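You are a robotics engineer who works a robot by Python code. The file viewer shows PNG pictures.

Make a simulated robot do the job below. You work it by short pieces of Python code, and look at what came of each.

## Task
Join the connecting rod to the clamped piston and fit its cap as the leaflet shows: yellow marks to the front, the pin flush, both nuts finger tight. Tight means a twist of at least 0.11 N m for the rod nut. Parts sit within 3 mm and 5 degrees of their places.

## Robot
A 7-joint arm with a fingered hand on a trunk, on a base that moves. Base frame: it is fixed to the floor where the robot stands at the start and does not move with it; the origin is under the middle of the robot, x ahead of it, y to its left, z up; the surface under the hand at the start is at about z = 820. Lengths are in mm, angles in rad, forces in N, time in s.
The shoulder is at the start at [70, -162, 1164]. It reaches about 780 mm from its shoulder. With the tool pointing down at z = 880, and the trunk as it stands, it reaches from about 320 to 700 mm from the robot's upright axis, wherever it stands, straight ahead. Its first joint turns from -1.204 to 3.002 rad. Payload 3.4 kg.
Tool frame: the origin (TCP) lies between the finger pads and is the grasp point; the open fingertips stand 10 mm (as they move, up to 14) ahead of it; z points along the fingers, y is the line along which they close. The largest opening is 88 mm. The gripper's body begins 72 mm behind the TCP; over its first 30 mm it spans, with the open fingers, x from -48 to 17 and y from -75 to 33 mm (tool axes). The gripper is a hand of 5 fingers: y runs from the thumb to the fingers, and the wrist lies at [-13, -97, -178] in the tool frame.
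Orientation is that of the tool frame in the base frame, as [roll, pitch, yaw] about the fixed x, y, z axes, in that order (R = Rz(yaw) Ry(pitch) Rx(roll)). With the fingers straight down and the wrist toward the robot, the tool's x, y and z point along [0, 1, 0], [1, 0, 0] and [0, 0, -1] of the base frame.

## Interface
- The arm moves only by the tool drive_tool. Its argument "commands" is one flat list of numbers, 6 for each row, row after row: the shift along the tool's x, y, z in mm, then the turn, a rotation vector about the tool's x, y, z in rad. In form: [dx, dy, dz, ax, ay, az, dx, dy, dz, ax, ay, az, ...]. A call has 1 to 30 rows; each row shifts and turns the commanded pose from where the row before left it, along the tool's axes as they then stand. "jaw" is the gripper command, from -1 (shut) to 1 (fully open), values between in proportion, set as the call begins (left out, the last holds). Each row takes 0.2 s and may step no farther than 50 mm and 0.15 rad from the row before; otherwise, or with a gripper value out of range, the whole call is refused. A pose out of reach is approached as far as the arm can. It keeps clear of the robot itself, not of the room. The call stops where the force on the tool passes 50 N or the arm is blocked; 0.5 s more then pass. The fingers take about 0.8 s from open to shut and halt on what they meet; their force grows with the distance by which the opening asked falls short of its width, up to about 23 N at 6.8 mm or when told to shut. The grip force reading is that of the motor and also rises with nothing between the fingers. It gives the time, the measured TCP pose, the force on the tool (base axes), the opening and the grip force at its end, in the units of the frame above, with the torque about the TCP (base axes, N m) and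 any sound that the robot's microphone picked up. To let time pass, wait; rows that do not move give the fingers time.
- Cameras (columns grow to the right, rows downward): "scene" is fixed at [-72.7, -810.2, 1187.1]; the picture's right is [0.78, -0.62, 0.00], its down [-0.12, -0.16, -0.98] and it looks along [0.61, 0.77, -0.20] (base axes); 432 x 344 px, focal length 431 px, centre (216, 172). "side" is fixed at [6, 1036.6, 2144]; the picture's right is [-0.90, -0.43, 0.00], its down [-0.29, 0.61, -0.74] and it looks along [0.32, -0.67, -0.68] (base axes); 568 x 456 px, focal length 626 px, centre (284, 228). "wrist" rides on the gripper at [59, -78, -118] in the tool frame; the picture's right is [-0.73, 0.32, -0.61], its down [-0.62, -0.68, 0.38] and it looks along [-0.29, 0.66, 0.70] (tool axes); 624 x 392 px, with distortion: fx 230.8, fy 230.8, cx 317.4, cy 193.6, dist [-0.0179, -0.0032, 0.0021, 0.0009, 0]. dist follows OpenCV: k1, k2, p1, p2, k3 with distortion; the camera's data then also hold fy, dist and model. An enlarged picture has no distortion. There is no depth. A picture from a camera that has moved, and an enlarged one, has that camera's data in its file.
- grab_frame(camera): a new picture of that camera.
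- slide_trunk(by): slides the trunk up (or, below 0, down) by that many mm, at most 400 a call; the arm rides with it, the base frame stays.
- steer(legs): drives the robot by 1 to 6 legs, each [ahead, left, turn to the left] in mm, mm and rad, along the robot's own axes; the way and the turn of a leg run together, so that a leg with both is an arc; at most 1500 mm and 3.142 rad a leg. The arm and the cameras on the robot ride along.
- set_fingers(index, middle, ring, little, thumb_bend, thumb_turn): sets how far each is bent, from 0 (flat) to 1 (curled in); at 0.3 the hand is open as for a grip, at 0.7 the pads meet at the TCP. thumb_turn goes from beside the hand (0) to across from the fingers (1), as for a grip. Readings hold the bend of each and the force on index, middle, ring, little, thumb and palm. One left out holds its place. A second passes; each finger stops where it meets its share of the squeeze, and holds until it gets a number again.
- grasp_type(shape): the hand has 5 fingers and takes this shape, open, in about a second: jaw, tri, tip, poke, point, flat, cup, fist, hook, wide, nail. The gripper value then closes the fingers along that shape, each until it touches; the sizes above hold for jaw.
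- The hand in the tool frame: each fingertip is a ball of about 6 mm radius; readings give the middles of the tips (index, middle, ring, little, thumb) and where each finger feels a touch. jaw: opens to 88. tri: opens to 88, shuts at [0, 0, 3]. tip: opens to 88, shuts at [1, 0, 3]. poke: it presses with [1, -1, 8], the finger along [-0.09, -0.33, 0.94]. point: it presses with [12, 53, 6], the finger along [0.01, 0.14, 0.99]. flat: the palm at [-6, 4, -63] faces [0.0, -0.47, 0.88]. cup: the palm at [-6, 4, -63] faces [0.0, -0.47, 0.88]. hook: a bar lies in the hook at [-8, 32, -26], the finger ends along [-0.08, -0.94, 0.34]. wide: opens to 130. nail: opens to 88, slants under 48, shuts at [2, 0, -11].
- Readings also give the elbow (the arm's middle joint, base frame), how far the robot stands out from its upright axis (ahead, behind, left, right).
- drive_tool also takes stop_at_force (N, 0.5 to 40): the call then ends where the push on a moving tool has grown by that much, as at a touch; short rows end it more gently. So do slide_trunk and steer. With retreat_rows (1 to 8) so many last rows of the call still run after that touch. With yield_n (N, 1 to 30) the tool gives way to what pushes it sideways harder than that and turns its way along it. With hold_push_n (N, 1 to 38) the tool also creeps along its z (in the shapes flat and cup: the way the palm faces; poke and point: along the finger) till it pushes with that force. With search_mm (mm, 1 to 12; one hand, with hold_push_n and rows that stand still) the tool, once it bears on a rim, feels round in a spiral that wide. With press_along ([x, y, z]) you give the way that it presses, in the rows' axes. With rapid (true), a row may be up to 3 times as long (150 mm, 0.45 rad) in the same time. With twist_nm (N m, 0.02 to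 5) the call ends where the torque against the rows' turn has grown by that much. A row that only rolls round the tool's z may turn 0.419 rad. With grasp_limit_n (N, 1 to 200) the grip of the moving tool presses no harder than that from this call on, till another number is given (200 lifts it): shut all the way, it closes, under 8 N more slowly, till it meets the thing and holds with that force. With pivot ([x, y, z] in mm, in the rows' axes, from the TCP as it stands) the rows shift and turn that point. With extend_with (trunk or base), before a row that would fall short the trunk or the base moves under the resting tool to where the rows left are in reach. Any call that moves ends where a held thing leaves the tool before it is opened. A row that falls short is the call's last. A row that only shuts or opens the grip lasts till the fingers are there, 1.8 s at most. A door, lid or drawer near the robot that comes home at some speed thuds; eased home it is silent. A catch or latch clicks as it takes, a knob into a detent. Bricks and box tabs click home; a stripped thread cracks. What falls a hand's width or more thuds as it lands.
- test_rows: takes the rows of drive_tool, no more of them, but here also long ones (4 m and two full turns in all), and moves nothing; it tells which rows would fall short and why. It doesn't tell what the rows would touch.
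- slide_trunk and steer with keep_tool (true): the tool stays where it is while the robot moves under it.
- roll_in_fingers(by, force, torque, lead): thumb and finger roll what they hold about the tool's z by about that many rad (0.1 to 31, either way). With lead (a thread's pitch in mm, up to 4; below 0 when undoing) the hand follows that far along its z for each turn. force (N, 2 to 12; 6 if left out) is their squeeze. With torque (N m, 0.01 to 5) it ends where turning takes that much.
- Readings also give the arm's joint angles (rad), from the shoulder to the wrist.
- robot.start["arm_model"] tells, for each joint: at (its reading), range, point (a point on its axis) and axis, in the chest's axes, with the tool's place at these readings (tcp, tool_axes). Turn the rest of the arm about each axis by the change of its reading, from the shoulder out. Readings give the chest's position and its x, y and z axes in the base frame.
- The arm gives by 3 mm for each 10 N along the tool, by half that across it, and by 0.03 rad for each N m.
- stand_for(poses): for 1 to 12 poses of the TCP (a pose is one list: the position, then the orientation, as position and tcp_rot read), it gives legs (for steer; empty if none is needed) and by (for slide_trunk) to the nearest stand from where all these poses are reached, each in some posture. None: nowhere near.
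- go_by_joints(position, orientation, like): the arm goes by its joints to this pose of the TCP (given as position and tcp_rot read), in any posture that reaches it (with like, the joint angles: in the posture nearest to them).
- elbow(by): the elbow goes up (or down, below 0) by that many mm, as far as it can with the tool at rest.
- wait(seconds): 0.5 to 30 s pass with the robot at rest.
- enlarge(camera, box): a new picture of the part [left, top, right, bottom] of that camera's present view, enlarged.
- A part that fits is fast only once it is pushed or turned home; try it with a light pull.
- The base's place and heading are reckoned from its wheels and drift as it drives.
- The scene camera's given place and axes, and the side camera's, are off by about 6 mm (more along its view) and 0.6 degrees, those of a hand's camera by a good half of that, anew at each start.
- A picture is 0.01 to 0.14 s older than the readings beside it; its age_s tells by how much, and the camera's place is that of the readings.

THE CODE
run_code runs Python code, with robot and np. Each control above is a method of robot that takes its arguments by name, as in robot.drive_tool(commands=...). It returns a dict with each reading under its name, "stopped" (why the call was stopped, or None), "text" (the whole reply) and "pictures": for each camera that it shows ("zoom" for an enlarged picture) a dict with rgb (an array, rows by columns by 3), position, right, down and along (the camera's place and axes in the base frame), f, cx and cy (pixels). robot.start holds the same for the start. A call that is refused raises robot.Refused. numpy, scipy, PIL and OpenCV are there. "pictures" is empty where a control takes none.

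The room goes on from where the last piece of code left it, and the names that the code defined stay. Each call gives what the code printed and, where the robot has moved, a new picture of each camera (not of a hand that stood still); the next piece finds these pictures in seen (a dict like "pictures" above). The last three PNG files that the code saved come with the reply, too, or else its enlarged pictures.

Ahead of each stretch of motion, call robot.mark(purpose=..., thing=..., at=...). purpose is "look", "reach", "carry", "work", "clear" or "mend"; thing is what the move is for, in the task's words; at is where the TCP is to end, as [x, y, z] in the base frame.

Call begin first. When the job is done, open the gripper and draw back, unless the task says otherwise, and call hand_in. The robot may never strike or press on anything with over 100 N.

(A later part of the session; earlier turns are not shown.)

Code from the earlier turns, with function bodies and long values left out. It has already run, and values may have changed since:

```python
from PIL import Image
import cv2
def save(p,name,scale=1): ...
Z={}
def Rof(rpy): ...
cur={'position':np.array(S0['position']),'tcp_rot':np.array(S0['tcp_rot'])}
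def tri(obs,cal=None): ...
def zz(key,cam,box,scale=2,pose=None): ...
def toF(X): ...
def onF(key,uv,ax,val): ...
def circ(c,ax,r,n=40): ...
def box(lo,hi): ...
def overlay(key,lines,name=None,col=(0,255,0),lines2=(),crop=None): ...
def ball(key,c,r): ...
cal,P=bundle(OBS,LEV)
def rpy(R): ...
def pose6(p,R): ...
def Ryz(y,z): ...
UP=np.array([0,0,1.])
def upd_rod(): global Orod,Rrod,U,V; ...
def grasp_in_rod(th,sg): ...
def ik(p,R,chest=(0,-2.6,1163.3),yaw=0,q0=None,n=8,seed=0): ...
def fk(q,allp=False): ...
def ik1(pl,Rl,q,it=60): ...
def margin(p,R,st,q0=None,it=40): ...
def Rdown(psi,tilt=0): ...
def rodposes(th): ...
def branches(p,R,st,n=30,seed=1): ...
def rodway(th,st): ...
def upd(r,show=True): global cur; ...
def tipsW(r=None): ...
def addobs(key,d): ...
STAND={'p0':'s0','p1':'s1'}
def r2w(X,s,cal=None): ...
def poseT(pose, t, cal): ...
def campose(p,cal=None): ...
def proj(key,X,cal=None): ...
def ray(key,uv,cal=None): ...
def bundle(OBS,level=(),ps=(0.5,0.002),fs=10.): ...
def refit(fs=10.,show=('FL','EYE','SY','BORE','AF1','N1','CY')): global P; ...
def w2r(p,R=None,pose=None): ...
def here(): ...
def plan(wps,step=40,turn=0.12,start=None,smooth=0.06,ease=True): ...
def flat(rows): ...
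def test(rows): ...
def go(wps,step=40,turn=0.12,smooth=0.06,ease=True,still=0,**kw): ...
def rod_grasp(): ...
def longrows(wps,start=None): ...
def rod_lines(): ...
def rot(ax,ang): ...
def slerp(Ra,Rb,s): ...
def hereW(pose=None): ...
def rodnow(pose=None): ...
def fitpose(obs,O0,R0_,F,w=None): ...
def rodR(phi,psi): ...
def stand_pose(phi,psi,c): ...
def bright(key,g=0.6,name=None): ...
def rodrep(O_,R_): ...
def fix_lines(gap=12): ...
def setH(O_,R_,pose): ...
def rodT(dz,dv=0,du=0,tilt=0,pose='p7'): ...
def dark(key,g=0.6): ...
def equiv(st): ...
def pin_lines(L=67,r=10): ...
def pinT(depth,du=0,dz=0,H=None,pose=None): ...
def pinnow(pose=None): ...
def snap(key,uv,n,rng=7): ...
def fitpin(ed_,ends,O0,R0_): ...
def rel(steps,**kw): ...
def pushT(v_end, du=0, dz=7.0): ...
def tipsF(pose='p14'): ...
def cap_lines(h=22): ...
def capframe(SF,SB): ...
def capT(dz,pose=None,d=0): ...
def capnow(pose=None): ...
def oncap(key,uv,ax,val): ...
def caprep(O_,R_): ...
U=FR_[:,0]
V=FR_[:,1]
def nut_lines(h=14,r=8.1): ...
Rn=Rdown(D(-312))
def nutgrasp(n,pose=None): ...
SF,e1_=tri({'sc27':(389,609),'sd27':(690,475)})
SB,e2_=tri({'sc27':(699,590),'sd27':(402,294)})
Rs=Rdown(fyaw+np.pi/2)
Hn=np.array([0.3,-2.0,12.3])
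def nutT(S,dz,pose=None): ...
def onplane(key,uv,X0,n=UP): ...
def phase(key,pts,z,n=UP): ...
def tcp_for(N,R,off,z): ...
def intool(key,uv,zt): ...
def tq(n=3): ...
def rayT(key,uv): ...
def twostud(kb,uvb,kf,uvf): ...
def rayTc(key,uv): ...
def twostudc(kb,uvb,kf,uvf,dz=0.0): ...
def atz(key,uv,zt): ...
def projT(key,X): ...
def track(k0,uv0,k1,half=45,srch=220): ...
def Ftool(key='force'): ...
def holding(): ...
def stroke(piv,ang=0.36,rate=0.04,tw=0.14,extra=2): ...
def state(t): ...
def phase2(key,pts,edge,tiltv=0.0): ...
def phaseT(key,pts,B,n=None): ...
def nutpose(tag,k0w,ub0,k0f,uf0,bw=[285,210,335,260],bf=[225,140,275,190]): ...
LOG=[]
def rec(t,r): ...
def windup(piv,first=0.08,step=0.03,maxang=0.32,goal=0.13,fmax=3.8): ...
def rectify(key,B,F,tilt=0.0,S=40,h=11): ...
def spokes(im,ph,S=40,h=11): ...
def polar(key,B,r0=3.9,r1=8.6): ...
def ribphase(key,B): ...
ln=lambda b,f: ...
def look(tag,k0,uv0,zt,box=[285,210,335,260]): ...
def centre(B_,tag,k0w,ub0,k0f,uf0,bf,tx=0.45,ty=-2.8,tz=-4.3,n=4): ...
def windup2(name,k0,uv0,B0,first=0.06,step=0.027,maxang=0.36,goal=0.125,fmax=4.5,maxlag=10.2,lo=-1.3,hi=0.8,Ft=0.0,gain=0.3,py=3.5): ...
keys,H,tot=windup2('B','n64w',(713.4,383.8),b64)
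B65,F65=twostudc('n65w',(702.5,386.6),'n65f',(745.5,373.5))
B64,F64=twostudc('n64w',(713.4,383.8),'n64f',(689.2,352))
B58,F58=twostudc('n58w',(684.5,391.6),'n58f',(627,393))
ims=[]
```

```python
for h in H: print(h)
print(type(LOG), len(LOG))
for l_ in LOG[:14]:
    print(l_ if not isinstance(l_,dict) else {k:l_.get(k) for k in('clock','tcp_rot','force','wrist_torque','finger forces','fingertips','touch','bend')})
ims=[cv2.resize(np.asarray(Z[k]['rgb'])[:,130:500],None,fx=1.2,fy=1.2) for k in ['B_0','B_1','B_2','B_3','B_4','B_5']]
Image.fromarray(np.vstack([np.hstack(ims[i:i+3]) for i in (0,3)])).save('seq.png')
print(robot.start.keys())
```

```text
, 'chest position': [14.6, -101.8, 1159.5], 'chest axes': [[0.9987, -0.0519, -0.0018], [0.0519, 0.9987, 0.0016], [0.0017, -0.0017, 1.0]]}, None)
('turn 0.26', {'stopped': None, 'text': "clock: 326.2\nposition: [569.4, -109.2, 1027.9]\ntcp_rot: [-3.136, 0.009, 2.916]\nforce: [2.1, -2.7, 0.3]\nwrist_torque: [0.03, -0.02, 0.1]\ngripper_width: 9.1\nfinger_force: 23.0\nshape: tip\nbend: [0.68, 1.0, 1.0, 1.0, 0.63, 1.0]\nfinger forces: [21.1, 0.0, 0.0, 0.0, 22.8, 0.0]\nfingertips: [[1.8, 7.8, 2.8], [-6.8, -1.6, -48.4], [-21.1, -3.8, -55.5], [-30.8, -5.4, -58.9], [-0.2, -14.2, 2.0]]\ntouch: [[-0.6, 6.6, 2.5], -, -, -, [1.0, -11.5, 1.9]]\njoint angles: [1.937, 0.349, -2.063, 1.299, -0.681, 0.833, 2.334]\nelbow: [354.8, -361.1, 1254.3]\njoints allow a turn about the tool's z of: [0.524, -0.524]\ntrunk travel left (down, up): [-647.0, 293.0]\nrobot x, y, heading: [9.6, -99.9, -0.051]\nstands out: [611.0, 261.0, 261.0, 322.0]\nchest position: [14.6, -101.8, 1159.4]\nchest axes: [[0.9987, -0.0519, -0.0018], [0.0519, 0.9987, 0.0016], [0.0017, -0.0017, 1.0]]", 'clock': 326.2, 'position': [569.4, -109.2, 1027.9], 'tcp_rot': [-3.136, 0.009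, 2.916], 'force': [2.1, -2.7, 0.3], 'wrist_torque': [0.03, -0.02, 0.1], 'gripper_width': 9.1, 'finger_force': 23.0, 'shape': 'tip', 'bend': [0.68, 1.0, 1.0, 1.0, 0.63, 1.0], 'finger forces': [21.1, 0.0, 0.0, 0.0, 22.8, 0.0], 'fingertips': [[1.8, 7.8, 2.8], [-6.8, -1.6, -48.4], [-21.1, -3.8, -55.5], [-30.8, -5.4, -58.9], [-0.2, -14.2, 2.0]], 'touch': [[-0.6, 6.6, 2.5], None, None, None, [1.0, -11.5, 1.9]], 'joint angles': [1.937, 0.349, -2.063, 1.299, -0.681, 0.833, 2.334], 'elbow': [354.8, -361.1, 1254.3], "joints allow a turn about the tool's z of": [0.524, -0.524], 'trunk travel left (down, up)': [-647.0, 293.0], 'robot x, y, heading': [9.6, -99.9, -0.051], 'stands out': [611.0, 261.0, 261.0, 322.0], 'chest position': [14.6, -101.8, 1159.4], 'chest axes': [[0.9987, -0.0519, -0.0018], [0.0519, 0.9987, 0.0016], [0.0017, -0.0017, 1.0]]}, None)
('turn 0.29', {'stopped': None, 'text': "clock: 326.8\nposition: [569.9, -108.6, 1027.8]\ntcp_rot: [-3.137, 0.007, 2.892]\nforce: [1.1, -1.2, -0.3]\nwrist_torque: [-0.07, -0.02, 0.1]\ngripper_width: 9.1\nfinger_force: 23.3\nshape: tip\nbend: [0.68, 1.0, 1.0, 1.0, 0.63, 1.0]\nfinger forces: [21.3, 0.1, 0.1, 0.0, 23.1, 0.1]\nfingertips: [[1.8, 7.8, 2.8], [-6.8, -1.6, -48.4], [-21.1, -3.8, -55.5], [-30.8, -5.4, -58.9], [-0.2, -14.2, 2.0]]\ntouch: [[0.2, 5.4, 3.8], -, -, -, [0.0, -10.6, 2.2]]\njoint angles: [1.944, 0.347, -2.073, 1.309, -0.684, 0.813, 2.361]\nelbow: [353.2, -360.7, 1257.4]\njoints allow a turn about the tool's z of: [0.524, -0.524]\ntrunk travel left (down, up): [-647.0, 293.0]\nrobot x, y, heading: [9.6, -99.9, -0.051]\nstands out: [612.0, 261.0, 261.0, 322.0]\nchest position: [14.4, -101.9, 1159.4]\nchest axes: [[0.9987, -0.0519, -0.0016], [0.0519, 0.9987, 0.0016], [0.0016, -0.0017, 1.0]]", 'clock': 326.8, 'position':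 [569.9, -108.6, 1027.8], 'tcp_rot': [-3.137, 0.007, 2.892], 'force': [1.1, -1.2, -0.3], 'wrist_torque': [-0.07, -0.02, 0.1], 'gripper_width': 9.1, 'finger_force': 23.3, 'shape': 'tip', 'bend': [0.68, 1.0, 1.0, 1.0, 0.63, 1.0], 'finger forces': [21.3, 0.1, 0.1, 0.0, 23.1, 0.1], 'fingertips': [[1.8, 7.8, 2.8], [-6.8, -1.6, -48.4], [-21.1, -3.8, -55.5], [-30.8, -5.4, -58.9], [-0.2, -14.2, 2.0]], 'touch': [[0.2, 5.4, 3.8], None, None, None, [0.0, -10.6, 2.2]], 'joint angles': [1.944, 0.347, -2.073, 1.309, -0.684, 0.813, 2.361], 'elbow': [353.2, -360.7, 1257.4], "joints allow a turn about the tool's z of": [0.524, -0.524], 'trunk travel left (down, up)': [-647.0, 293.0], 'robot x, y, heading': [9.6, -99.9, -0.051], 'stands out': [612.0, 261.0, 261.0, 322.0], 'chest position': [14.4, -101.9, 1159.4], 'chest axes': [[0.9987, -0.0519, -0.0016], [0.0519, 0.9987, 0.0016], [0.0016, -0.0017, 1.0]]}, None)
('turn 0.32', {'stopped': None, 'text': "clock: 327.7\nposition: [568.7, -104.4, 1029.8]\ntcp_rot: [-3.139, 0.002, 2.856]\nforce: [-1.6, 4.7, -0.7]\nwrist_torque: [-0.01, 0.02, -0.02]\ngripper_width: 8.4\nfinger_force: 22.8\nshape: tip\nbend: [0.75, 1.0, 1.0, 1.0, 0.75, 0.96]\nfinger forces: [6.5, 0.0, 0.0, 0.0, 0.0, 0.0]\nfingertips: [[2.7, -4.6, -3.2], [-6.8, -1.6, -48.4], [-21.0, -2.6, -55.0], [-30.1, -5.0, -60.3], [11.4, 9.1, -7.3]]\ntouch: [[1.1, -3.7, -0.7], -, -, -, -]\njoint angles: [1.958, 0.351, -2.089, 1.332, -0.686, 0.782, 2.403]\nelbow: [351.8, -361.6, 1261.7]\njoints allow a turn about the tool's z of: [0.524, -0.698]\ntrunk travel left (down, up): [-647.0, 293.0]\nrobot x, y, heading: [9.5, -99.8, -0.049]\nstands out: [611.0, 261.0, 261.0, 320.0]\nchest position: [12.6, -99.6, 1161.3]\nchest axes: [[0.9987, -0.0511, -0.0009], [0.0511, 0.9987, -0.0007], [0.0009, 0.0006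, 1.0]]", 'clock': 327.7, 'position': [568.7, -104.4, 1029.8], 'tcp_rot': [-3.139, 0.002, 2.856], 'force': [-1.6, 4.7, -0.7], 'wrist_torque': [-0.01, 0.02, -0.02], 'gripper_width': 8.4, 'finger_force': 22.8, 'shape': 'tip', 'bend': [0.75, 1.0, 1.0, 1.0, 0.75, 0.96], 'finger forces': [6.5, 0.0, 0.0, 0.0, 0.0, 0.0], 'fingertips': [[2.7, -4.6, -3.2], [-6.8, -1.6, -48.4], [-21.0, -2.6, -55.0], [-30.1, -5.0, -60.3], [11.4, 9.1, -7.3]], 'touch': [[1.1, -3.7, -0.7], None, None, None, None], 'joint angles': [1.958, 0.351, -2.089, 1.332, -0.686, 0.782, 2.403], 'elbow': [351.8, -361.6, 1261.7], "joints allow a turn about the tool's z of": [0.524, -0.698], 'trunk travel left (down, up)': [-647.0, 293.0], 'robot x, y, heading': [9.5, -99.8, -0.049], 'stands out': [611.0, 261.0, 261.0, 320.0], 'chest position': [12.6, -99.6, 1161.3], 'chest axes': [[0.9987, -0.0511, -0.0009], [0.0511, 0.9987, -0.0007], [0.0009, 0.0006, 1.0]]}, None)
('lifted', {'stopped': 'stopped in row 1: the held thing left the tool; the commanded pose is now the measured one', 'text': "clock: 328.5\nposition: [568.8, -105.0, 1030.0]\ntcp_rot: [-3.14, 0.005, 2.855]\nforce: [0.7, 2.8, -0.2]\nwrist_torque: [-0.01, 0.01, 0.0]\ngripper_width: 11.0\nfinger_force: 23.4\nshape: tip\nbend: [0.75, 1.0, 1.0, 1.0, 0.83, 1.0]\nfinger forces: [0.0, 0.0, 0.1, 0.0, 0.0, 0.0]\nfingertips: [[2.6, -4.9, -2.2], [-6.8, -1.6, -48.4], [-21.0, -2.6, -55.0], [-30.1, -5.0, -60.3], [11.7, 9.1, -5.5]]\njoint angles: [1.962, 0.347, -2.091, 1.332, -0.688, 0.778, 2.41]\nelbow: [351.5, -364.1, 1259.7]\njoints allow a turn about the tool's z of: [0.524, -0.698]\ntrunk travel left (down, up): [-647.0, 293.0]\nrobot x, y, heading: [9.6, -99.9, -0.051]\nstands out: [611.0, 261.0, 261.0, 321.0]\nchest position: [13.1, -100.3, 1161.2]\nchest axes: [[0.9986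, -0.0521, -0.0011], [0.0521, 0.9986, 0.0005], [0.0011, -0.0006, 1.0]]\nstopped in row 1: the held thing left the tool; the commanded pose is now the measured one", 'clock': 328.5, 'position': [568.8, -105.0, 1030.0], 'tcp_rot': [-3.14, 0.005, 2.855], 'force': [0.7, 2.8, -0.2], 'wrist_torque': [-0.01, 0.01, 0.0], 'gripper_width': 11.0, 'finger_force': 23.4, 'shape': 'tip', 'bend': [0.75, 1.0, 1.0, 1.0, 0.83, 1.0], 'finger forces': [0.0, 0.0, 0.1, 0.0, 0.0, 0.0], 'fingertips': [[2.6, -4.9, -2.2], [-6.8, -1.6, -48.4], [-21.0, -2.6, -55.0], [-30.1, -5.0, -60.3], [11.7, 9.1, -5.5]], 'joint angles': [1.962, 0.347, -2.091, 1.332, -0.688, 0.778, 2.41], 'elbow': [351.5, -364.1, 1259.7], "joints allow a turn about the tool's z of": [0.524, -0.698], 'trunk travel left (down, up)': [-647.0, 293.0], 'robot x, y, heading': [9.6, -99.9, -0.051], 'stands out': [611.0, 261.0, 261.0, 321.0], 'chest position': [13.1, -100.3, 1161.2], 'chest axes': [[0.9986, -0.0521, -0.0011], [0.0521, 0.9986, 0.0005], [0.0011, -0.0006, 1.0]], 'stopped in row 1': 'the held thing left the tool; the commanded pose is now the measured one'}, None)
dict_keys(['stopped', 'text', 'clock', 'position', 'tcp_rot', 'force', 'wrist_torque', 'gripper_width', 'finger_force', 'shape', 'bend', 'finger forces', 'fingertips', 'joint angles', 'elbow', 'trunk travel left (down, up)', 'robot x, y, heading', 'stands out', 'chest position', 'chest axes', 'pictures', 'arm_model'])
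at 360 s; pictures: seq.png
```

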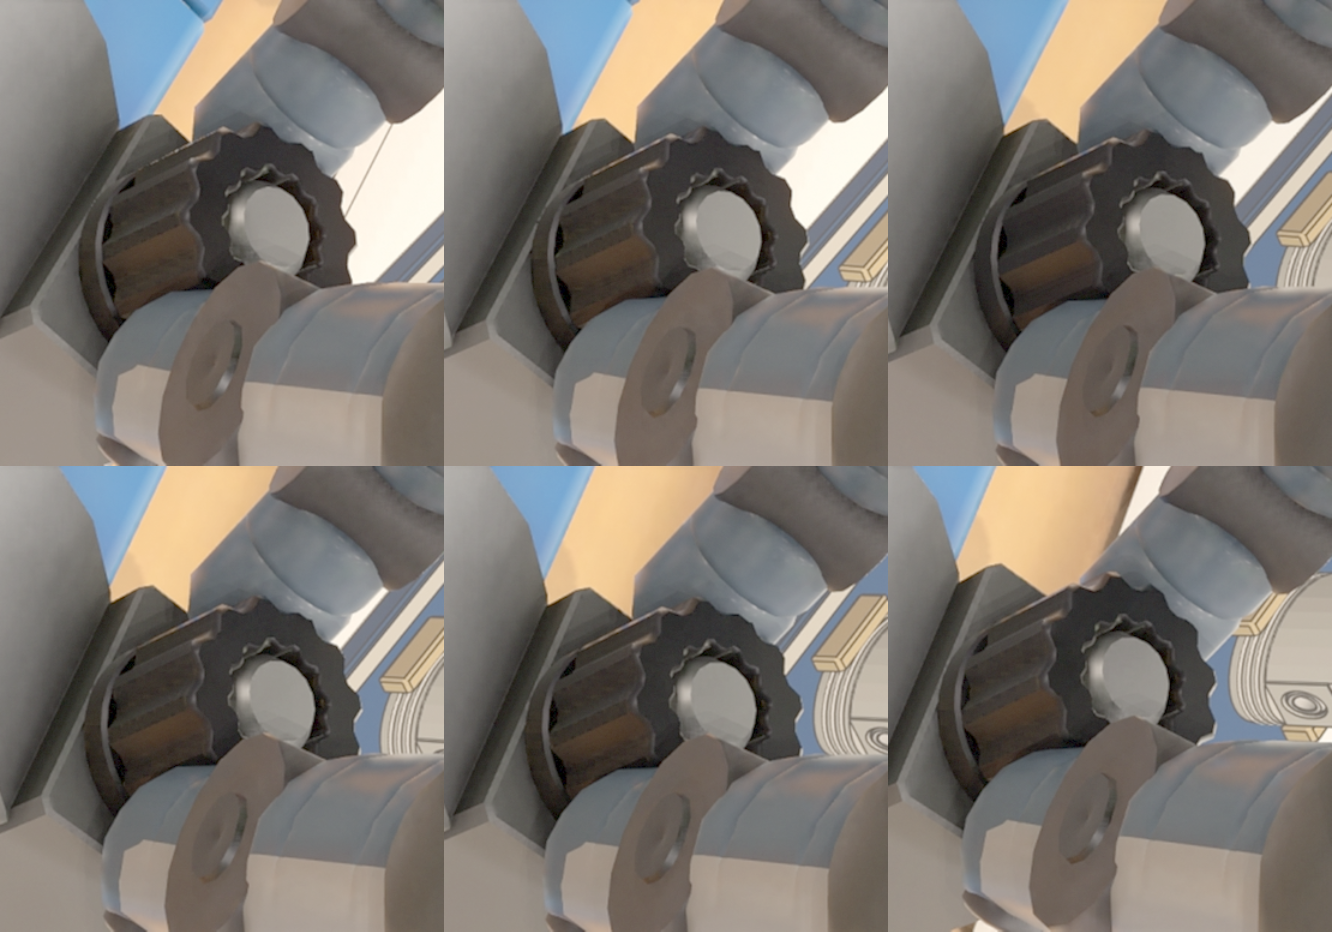

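```python
for h in H: print(h[0],h[1],h[2],h[3].round(2),h[4])
for t_,c_,_ in LOG:
    tc=c_.get('touch') or [None]*5
    print('%-10s'%t_,c_['clock'],'yaw',c_['tcp_rot'][2],'Tz',c_['wrist_torque'][2],'F',(Rof(c_['tcp_rot']).T@np.array(c_['force'])).round(1),'ff',c_['finger forces'][0],c_['finger forces'][4],'tips',c_['fingertips'][0],c_['fingertips'][4],'touch',tc[0],tc[4],c_['bend'])
print(robot.start['fingertips'], robot.start['bend'])
```

```text
closed 0.06 [ 1.5 -0.  -0.6] [-0.01 -2.31 -3.97] 24.7
turn 0.06 -0.01 [-0.9 -0.  -0.4] [-0.66 -2.62 -3.97] 23.7
turn 0.09 0.06 [-1.1  0.6  0.2] [-0.78 -2.26 -3.97] 24.1
turn 0.11 0.09 [-1.9 -0.9 -0. ] [-0.57 -2.42 -3.97] 23.5
turn 0.14 0.12 [-1.6 -0.8  0.1] [-0.13 -3.   -3.97] 21.8
turn 0.17 0.05 [-4.8  0.1  0.4] [ 2.61 -3.13 -3.97] 24.1
closed     320.9 yaw -3.11 Tz 0.03 F [-1.2 -0.7  0.7] ff 20.7 22.4 tips [1.8, 7.8, 2.8] [0.1, -13.9, 2.1] touch [2.3, 5.9, 3.1] [0.3, -10.3, 2.6] [0.68, 1.0, 1.0, 1.0, 0.63, 1.0]
turn 0.08  321.9 yaw 3.097 Tz -0.03 F [-1.4 -1.6  0.3] ff 21.1 22.1 tips [1.8, 7.8, 2.8] [-0.3, -12.5, 1.8] touch [0.7, 6.6, 2.7] [-0.6, -9.8, 2.2] [0.68, 1.0, 1.0, 1.0, 0.63, 1.0]
turn 0.11  322.6 yaw 3.066 Tz 0.04 F [-1.4 -0.3  0.2] ff 21.0 22.0 tips [1.8, 7.8, 2.8] [-0.3, -12.5, 1.8] touch [0.7, 5.9, 3.2] [-1.4, -9.8, 1.7] [0.68, 1.0, 1.0, 1.0, 0.63, 1.0]
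turn 0.14  323.2 yaw 3.041 Tz 0.05 F [-2.  -0.7  0.7] ff 21.0 22.2 tips [1.8, 7.8, 2.8] [-0.3, -12.5, 1.8] touch [1.0, 5.6, 3.3] [-1.4, -9.8, 2.3] [0.68, 1.0, 1.0, 1.0, 0.63, 1.0]
turn 0.17  324.1 yaw 3.005 Tz 0.06 F [-1.8 -1.  -0.2] ff 20.9 22.6 tips [1.8, 7.8, 2.8] [-1.0, -13.9, 1.9] touch [0.8, 6.0, 2.5] [-0.3, -10.4, 2.0] [0.68, 1.0, 1.0, 1.0, 0.63, 1.0]
turn 0.20  324.8 yaw 2.98 Tz 0.09 F [-0.4 -2.  -0.1] ff 20.8 22.8 tips [1.8, 7.8, 2.8] [-1.0, -13.9, 1.9] touch [1.7, 6.0, 3.2] [-0.1, -9.9, 1.5] [0.68, 1.0, 1.0, 1.0, 0.63, 1.0]
turn 0.23  325.6 yaw 2.946 Tz 0.09 F [-3.3 -2.1 -0.5] ff 20.9 23.2 tips [1.8, 7.8, 2.8] [-1.0, -13.9, 1.9] touch [1.0, 6.5, 2.8] [-0.5, -10.1, 2.2] [0.68, 1.0, 1.0, 1.0, 0.63, 1.0]
turn 0.26  326.2 yaw 2.916 Tz 0.1 F [-2.7 -2.2 -0.3] ff 21.1 22.8 tips [1.8, 7.8, 2.8] [-0.2, -14.2, 2.0] touch [-0.6, 6.6, 2.5] [1.0, -11.5, 1.9] [0.68, 1.0, 1.0, 1.0, 0.63, 1.0]
turn 0.29  326.8 yaw 2.892 Tz 0.1 F [-1.4 -0.9  0.3] ff 21.3 23.1 tips [1.8, 7.8, 2.8] [-0.2, -14.2, 2.0] touch [0.2, 5.4, 3.8] [0.0, -10.6, 2.2] [0.68, 1.0, 1.0, 1.0, 0.63, 1.0]
turn 0.32  327.7 yaw 2.856 Tz -0.02 F [2.9 4.1 0.7] ff 6.5 0.0 tips [2.7, -4.6, -3.2] [11.4, 9.1, -7.3] touch [1.1, -3.7, -0.7] None [0.75, 1.0, 1.0, 1.0, 0.75, 0.96]
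lifted     328.5 yaw 2.855 Tz 0.0 F [0.1 2.9 0.2] ff 0.0 0.0 tips [2.6, -4.9, -2.2] [11.7, 9.1, -5.5] touch None None [0.75, 1.0, 1.0, 1.0, 0.83, 1.0]
[[4.8, 48.9, 1.8], [-8.6, 50.5, 3.3], [-23.1, 50.0, 0.2], [-35.5, 47.6, -15.7], [0.7, -50.1, 1.3]] [0.3, 0.3, 0.3, 0.3, 0.3, 0.97]
at 360 s; pictures: none, as the robot has not moved
```

```python
print('Rn',Rn.round(3),'Rs',Rs.round(3),'Hn',Hn,'N2',P['N2'],toF(P['N2']),'SF',SF,toF(SF),'SB',SB,toF(SB),'U',U,'V',V)
print(nutgrasp('N2')[0], nutT(SF,5)[0], nutT(SB,5)[0])
zz('t66s','scene',[335,245,395,300],3); zz('t66d','side',[292,172,332,208],2)
```

```text
Rn [[-0.743  0.669 -0.   ]
 [ 0.669  0.743  0.   ]
 [ 0.     0.    -1.   ]] Rs [[-0.951  0.308 -0.   ]
 [ 0.308  0.951  0.   ]
 [ 0.     0.    -1.   ]] Hn [ 0.3 -2.  12.3] N2 [ 585.964 -436.264  847.246] [ 153.662 -309.286  847.246] SF [ 507.204  -91.16  1032.538] [ -27.57    -5.222 1032.538] SB [ 568.062 -111.129 1032.505] [  36.479   -5.474 1032.505] U [ 0.951 -0.308 -0.   ] V [0.308 0.951 0.   ]
[ 588.687 -436.956  844.658] [ 508.587  -89.964 1049.845] [ 569.543 -109.631 1049.813]
at 360 s; pictures: t66s.png, t66d.png
```

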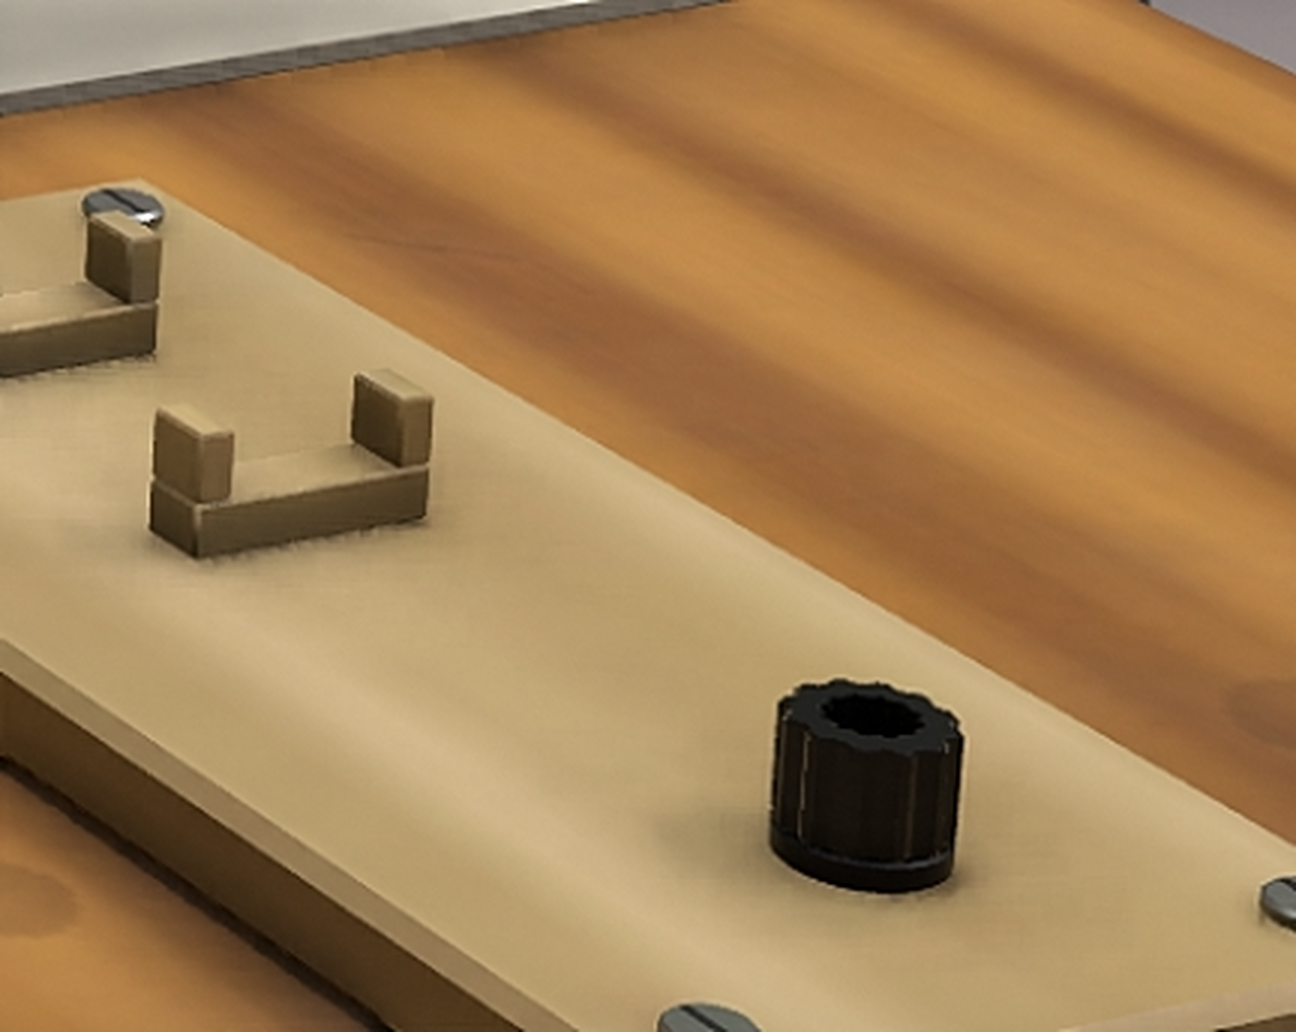

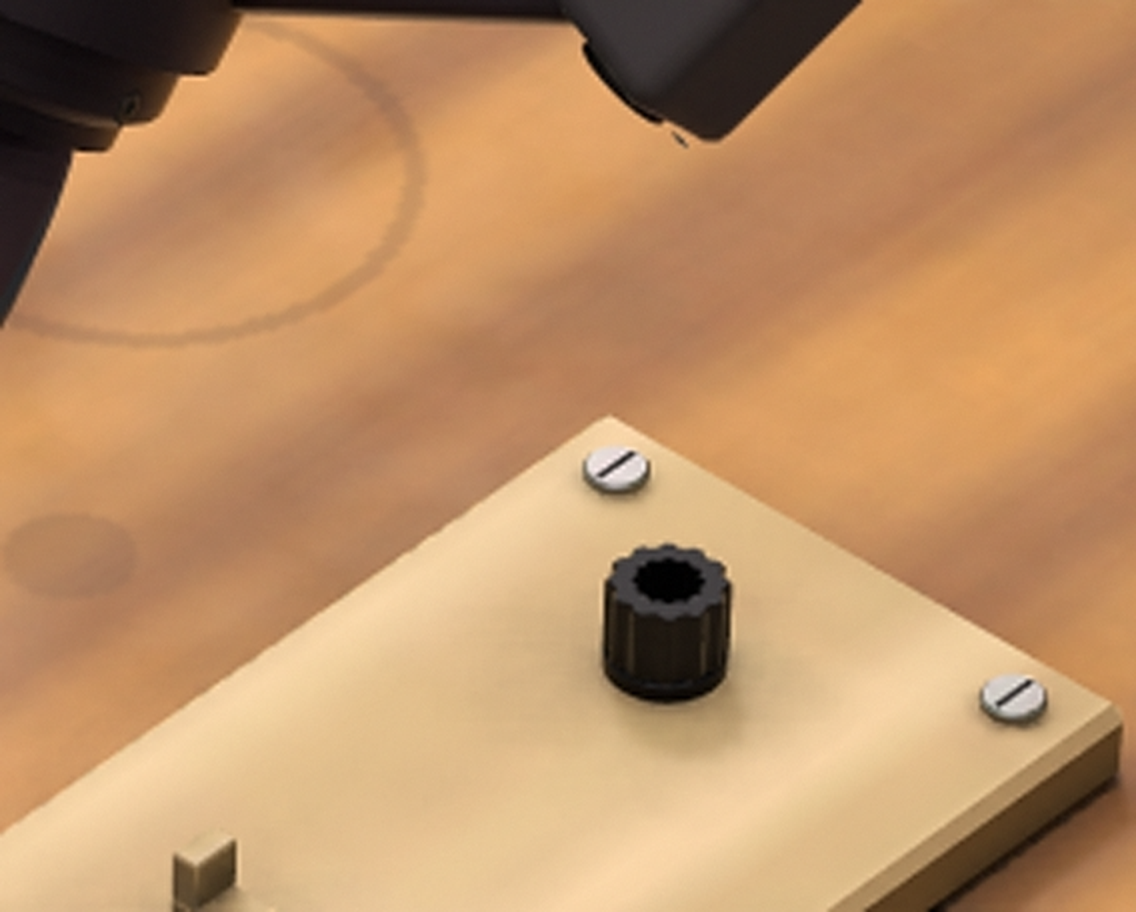

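```python
print(tri({'t66s':(871,716),'t66d':(668,581)}))
zz('o66s','scene',[120,60,432,330],2); zz('o66d','side',[200,130,380,300],2)
p0,R0_=here()
ng,nR=nutgrasp('N2')
wps=[(p0+UP*24,R0_),(p0+UP*26-V*80,R0_),(ng+UP*75+V*45-U*35,nR),(ng+UP*45,nR),(ng+UP*22,nR)]
rows,path=plan(wps,40,0.12,smooth=0.035)
print(len(rows)); 
for p_,R_ in path: print(toF(p_).round(0),end=' ')
print(robot.test_rows(commands=flat(rows))['text'])
```

```text
(array([ 586.041, -436.437,  846.836]), array([0.002, 0.002]))
13
[  38.   -3. 1029.] [  38.   -5. 1042.] [  38.  -24. 1053.] [  39.  -62. 1055.] [  45.  -97. 1044.] [  58. -126. 1023.] [  72. -155. 1001.] [  85. -185.  979.] [  99. -214.  957.] [ 112. -243.  935.] [ 128. -272.  915.] [ 148. -298.  895.] [ 155. -308.  877.] [ 156. -309.  867.] every row is in reach
fingertips at the last pose, as now bent (base frame): [[600.0, -423.0, 863.0], [591.0, -445.0, 906.0], [600.0, -455.0, 913.0], [606.0, -463.0, 918.0], [575.0, -451.0, 864.0]]
at 360 s; pictures: scene, wrist, side, o66s.png, o66d.png
```

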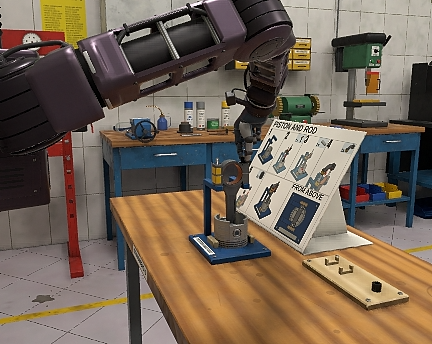

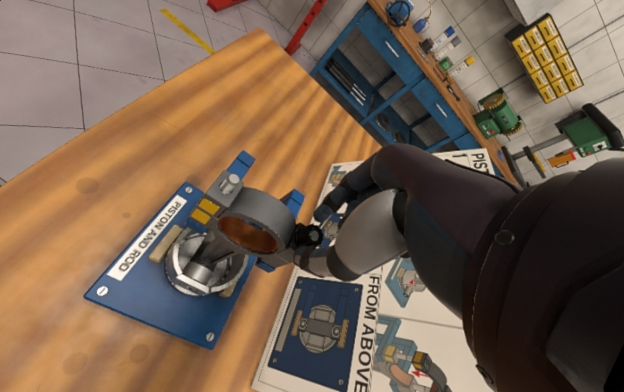

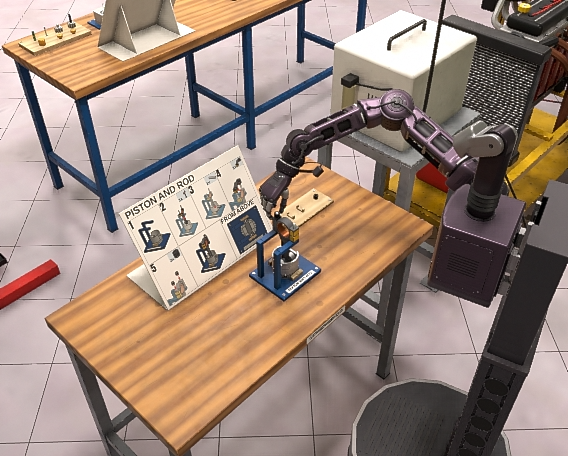

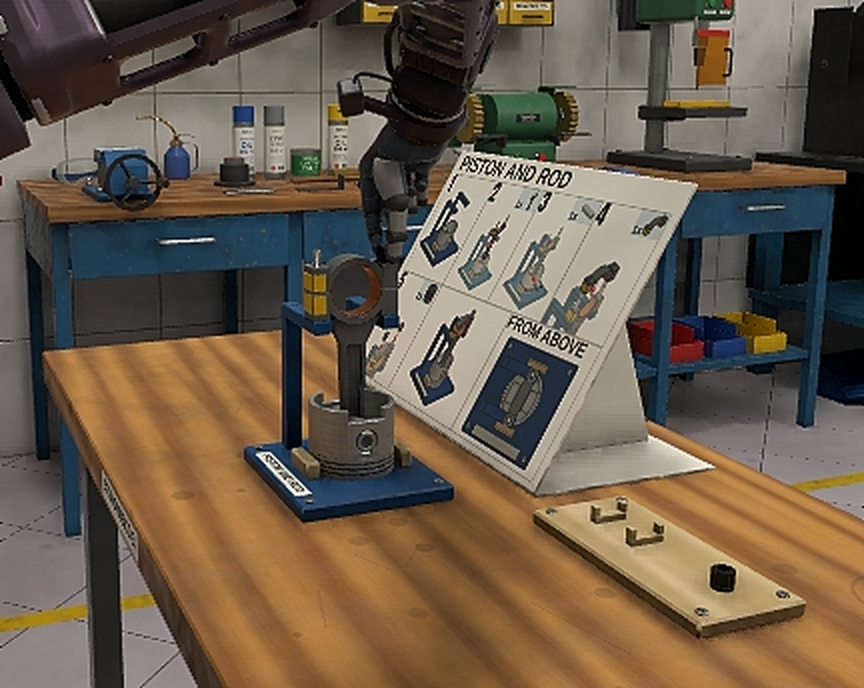

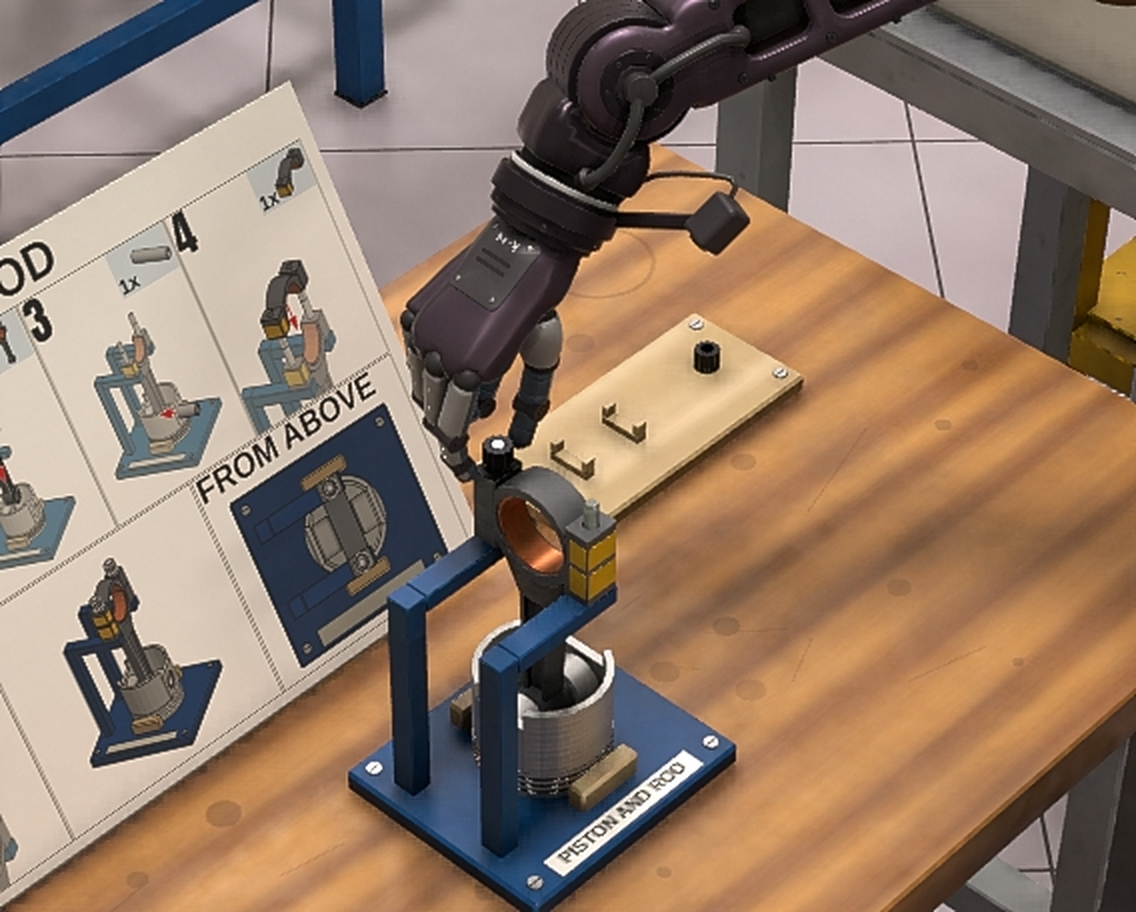

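```python
robot.mark(purpose='reach',thing='second rod nut',at=[float(x) for x in ng])
wps=[(p0+UP*34,R0_),(p0+UP*32-V*80,R0_),(ng+UP*85+V*45-U*35,nR),(ng+UP*50,nR),(ng+UP*22,nR)]
r=go(wps,40,0.12,smooth=0.025,jaw=-0.33)
STAND['p67']='s2'
zz('t67s','scene',[355,255,400,300],3,pose='p67'); zz('t67d','side',[300,176,332,206],2,pose='p67'); zz('t67w','wrist',[270,190,350,270],2,pose='p67')
print(cur['fingertips'],cur['gripper_width'])
```

```text
{'stopped': None, 'clock': 362.9, 'position': [585.9, -434.8, 866.1], 'tcp_rot': [3.139, -0.001, 2.411], 'force': [-0.1, -0.7, -0.1], 'wrist_torque': [-0.04, -0.02, 0.0], 'gripper_width': 30.5, 'finger_force': 0.1}
err [-2.8  2.2 -0.6] [ 3. -1. -3.] q [1.532, 0.836, -2.03, 0.949, -0.634, 0.812, 1.932]
[[0.4, 19.8, 2.7], [-6.6, -3.0, -38.9], [-21.1, -3.7, -46.3], [-30.8, -7.2, -52.2], [-0.2, -21.8, 1.6]] 30.5
at 363 s; pictures: scene, wrist, side, t67s.png, t67d.png, t67w.png
```

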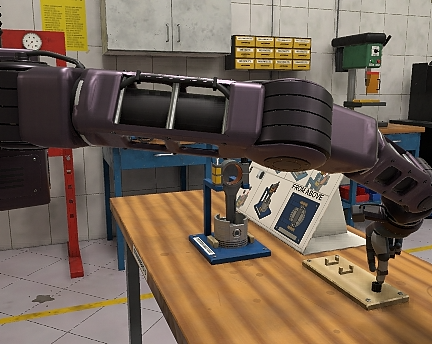

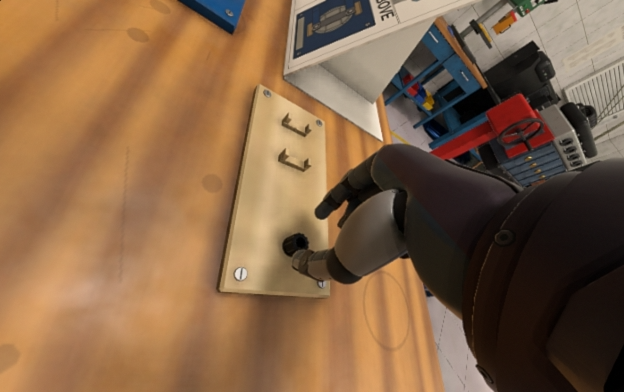

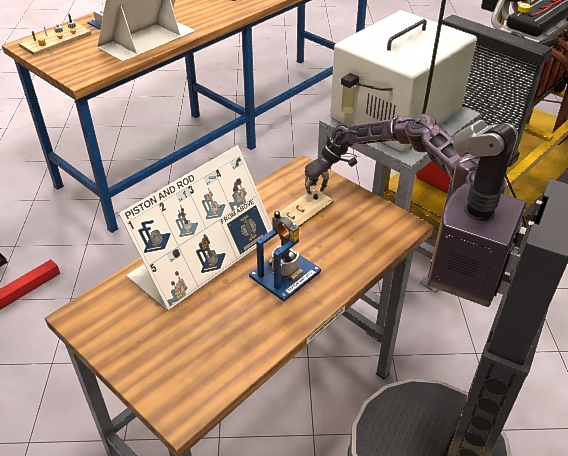

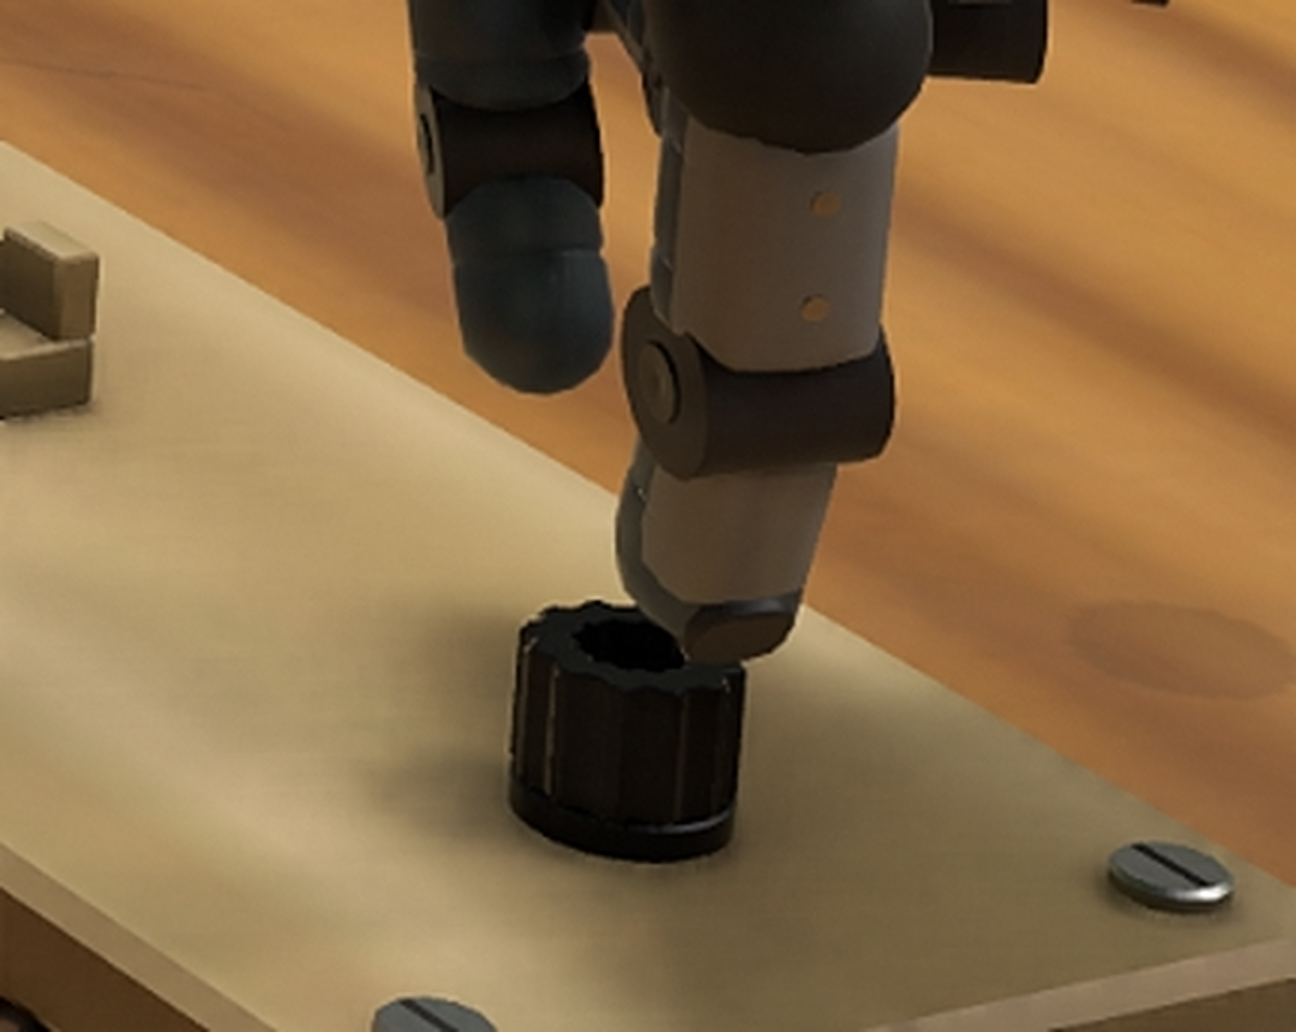

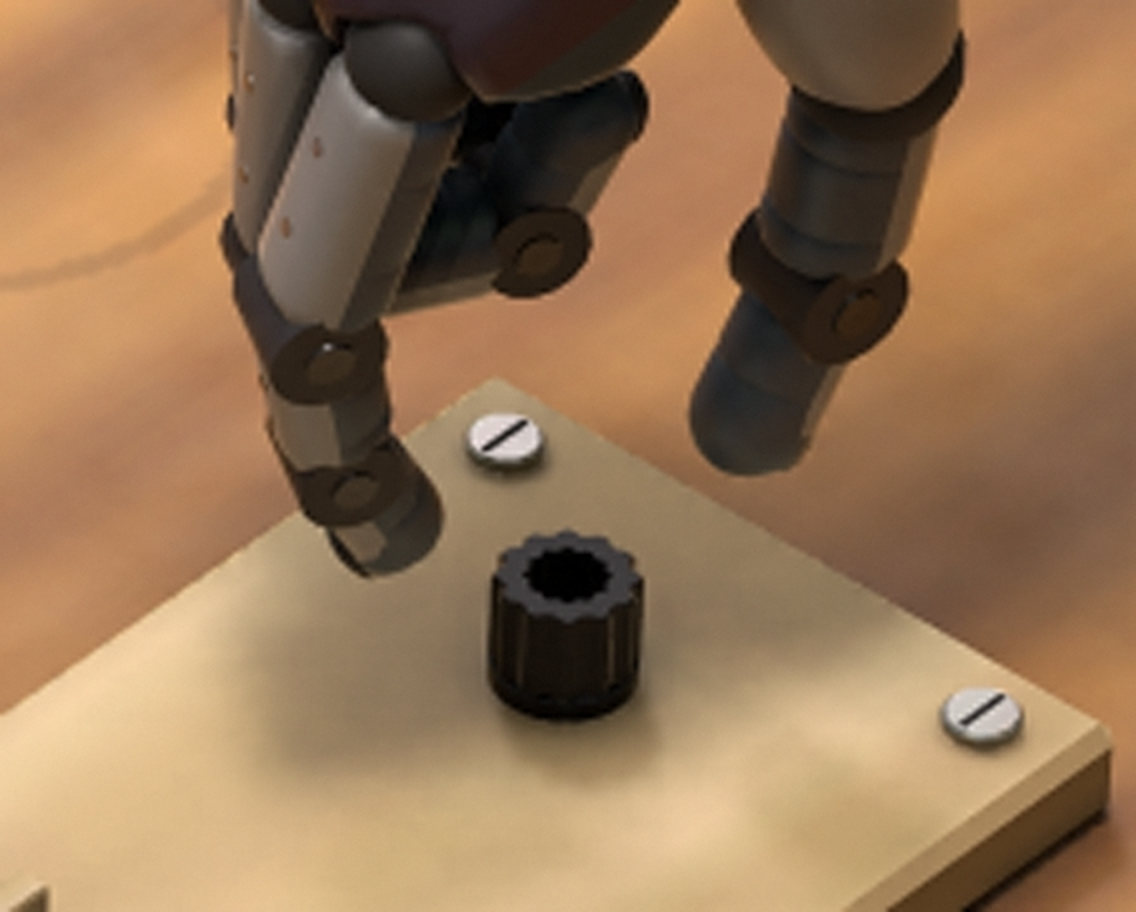

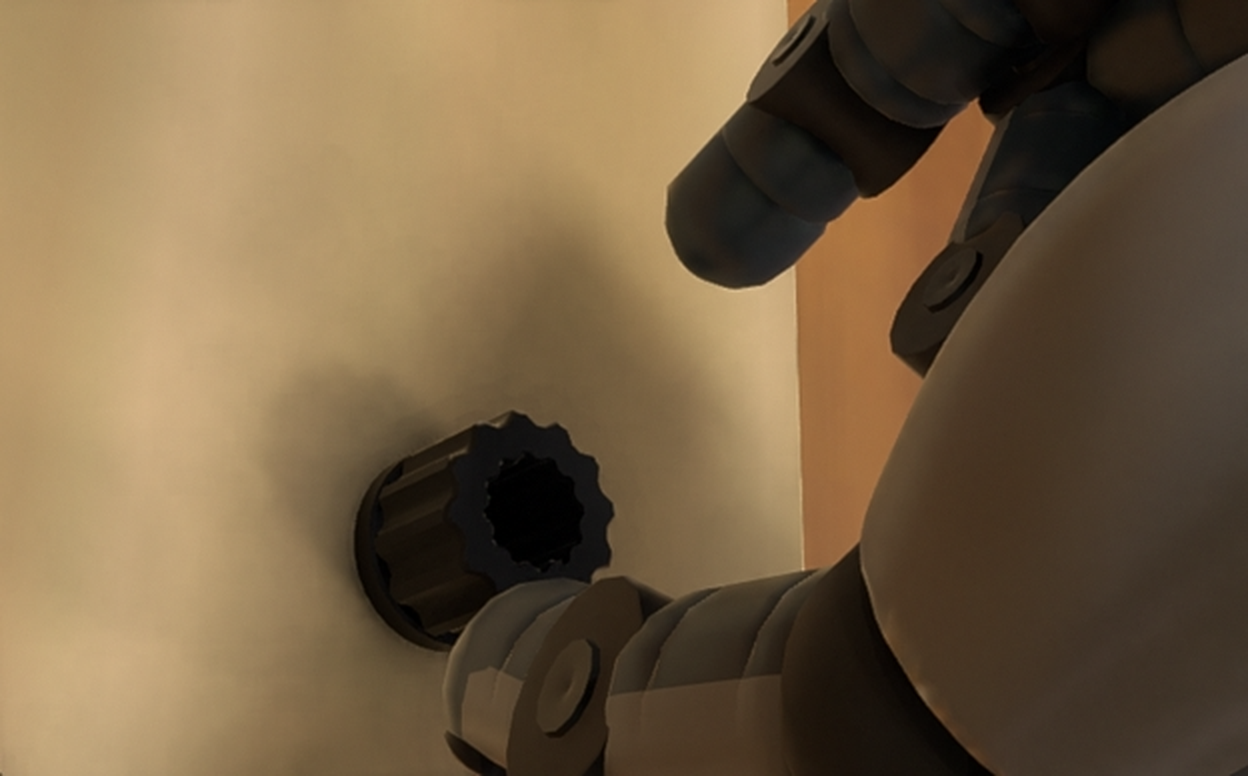

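```python
p,R=here()
for zt in (18,19,20): print(zt, atz('t67w',(533.5,511.5),zt).round(2))
print('by readings', (R.T@(w2r(P['N2'])-p)).round(2))
Ti=tri({'t67s':(540,318),'t67d':(385,520)}); Tt=tri({'t67s':(705,575),'t67d':(750,415)})
print(Ti,Tt)
print('nut rel. to tip midpoint', (R.T@(P['N2']-(Ti[0]+Tt[0])/2)).round(2), (R.T@(Ti[0]-Tt[0])).round(1))
```

```text
18 [-1.83 -1.83 18.  ]
19 [-2.29 -1.24 19.  ]
20 [-2.75 -0.64 20.  ]
by readings [-2.83  0.2  18.84]
(array([ 600.026, -418.478,  863.224]), array([0.278, 0.278])) (array([ 571.096, -450.6  ,  862.817]), array([0.799, 0.799]))
nut rel. to tip midpoint [-1.47 -1.06 15.77] [-0.1 43.2 -0.3]
at 363 s; pictures: none, as the robot has not moved
```

```python
upd(robot.drive_tool(commands=[-1.4,0.2,6,0,0,0, -0.9,0.2,8,0,0,0, 0,0,5,0,0,0, 0,0,2.4,0,0,0]))
STAND['p68']='s2'
zz('t68s','scene',[355,262,400,300],3,pose='p68'); zz('t68d','side',[300,180,332,206],2,pose='p68'); zz('t68w','wrist',[285,210,335,260],2,pose='p68'); dark('t68w',0.6); save(Z['t68w'],'t68w.png',2)
print(cur['fingertips'],cur['gripper_width'])
```

```text
{'stopped': None, 'clock': 364.1, 'position': [590.0, -437.3, 844.2], 'tcp_rot': [3.139, -0.001, 2.411], 'force': [-0.1, 0.1, 0.0], 'wrist_torque': [-0.01, 0.02, 0.0], 'gripper_width': 30.5, 'finger_force': 0.1}
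[[0.4, 19.8, 2.7], [-6.6, -3.0, -38.9], [-21.1, -3.7, -46.3], [-30.8, -7.2, -52.2], [-0.2, -21.8, 1.6]] 30.5
at 364 s; pictures: scene, wrist, side, t68s.png, t68d.png, t68w.png
```

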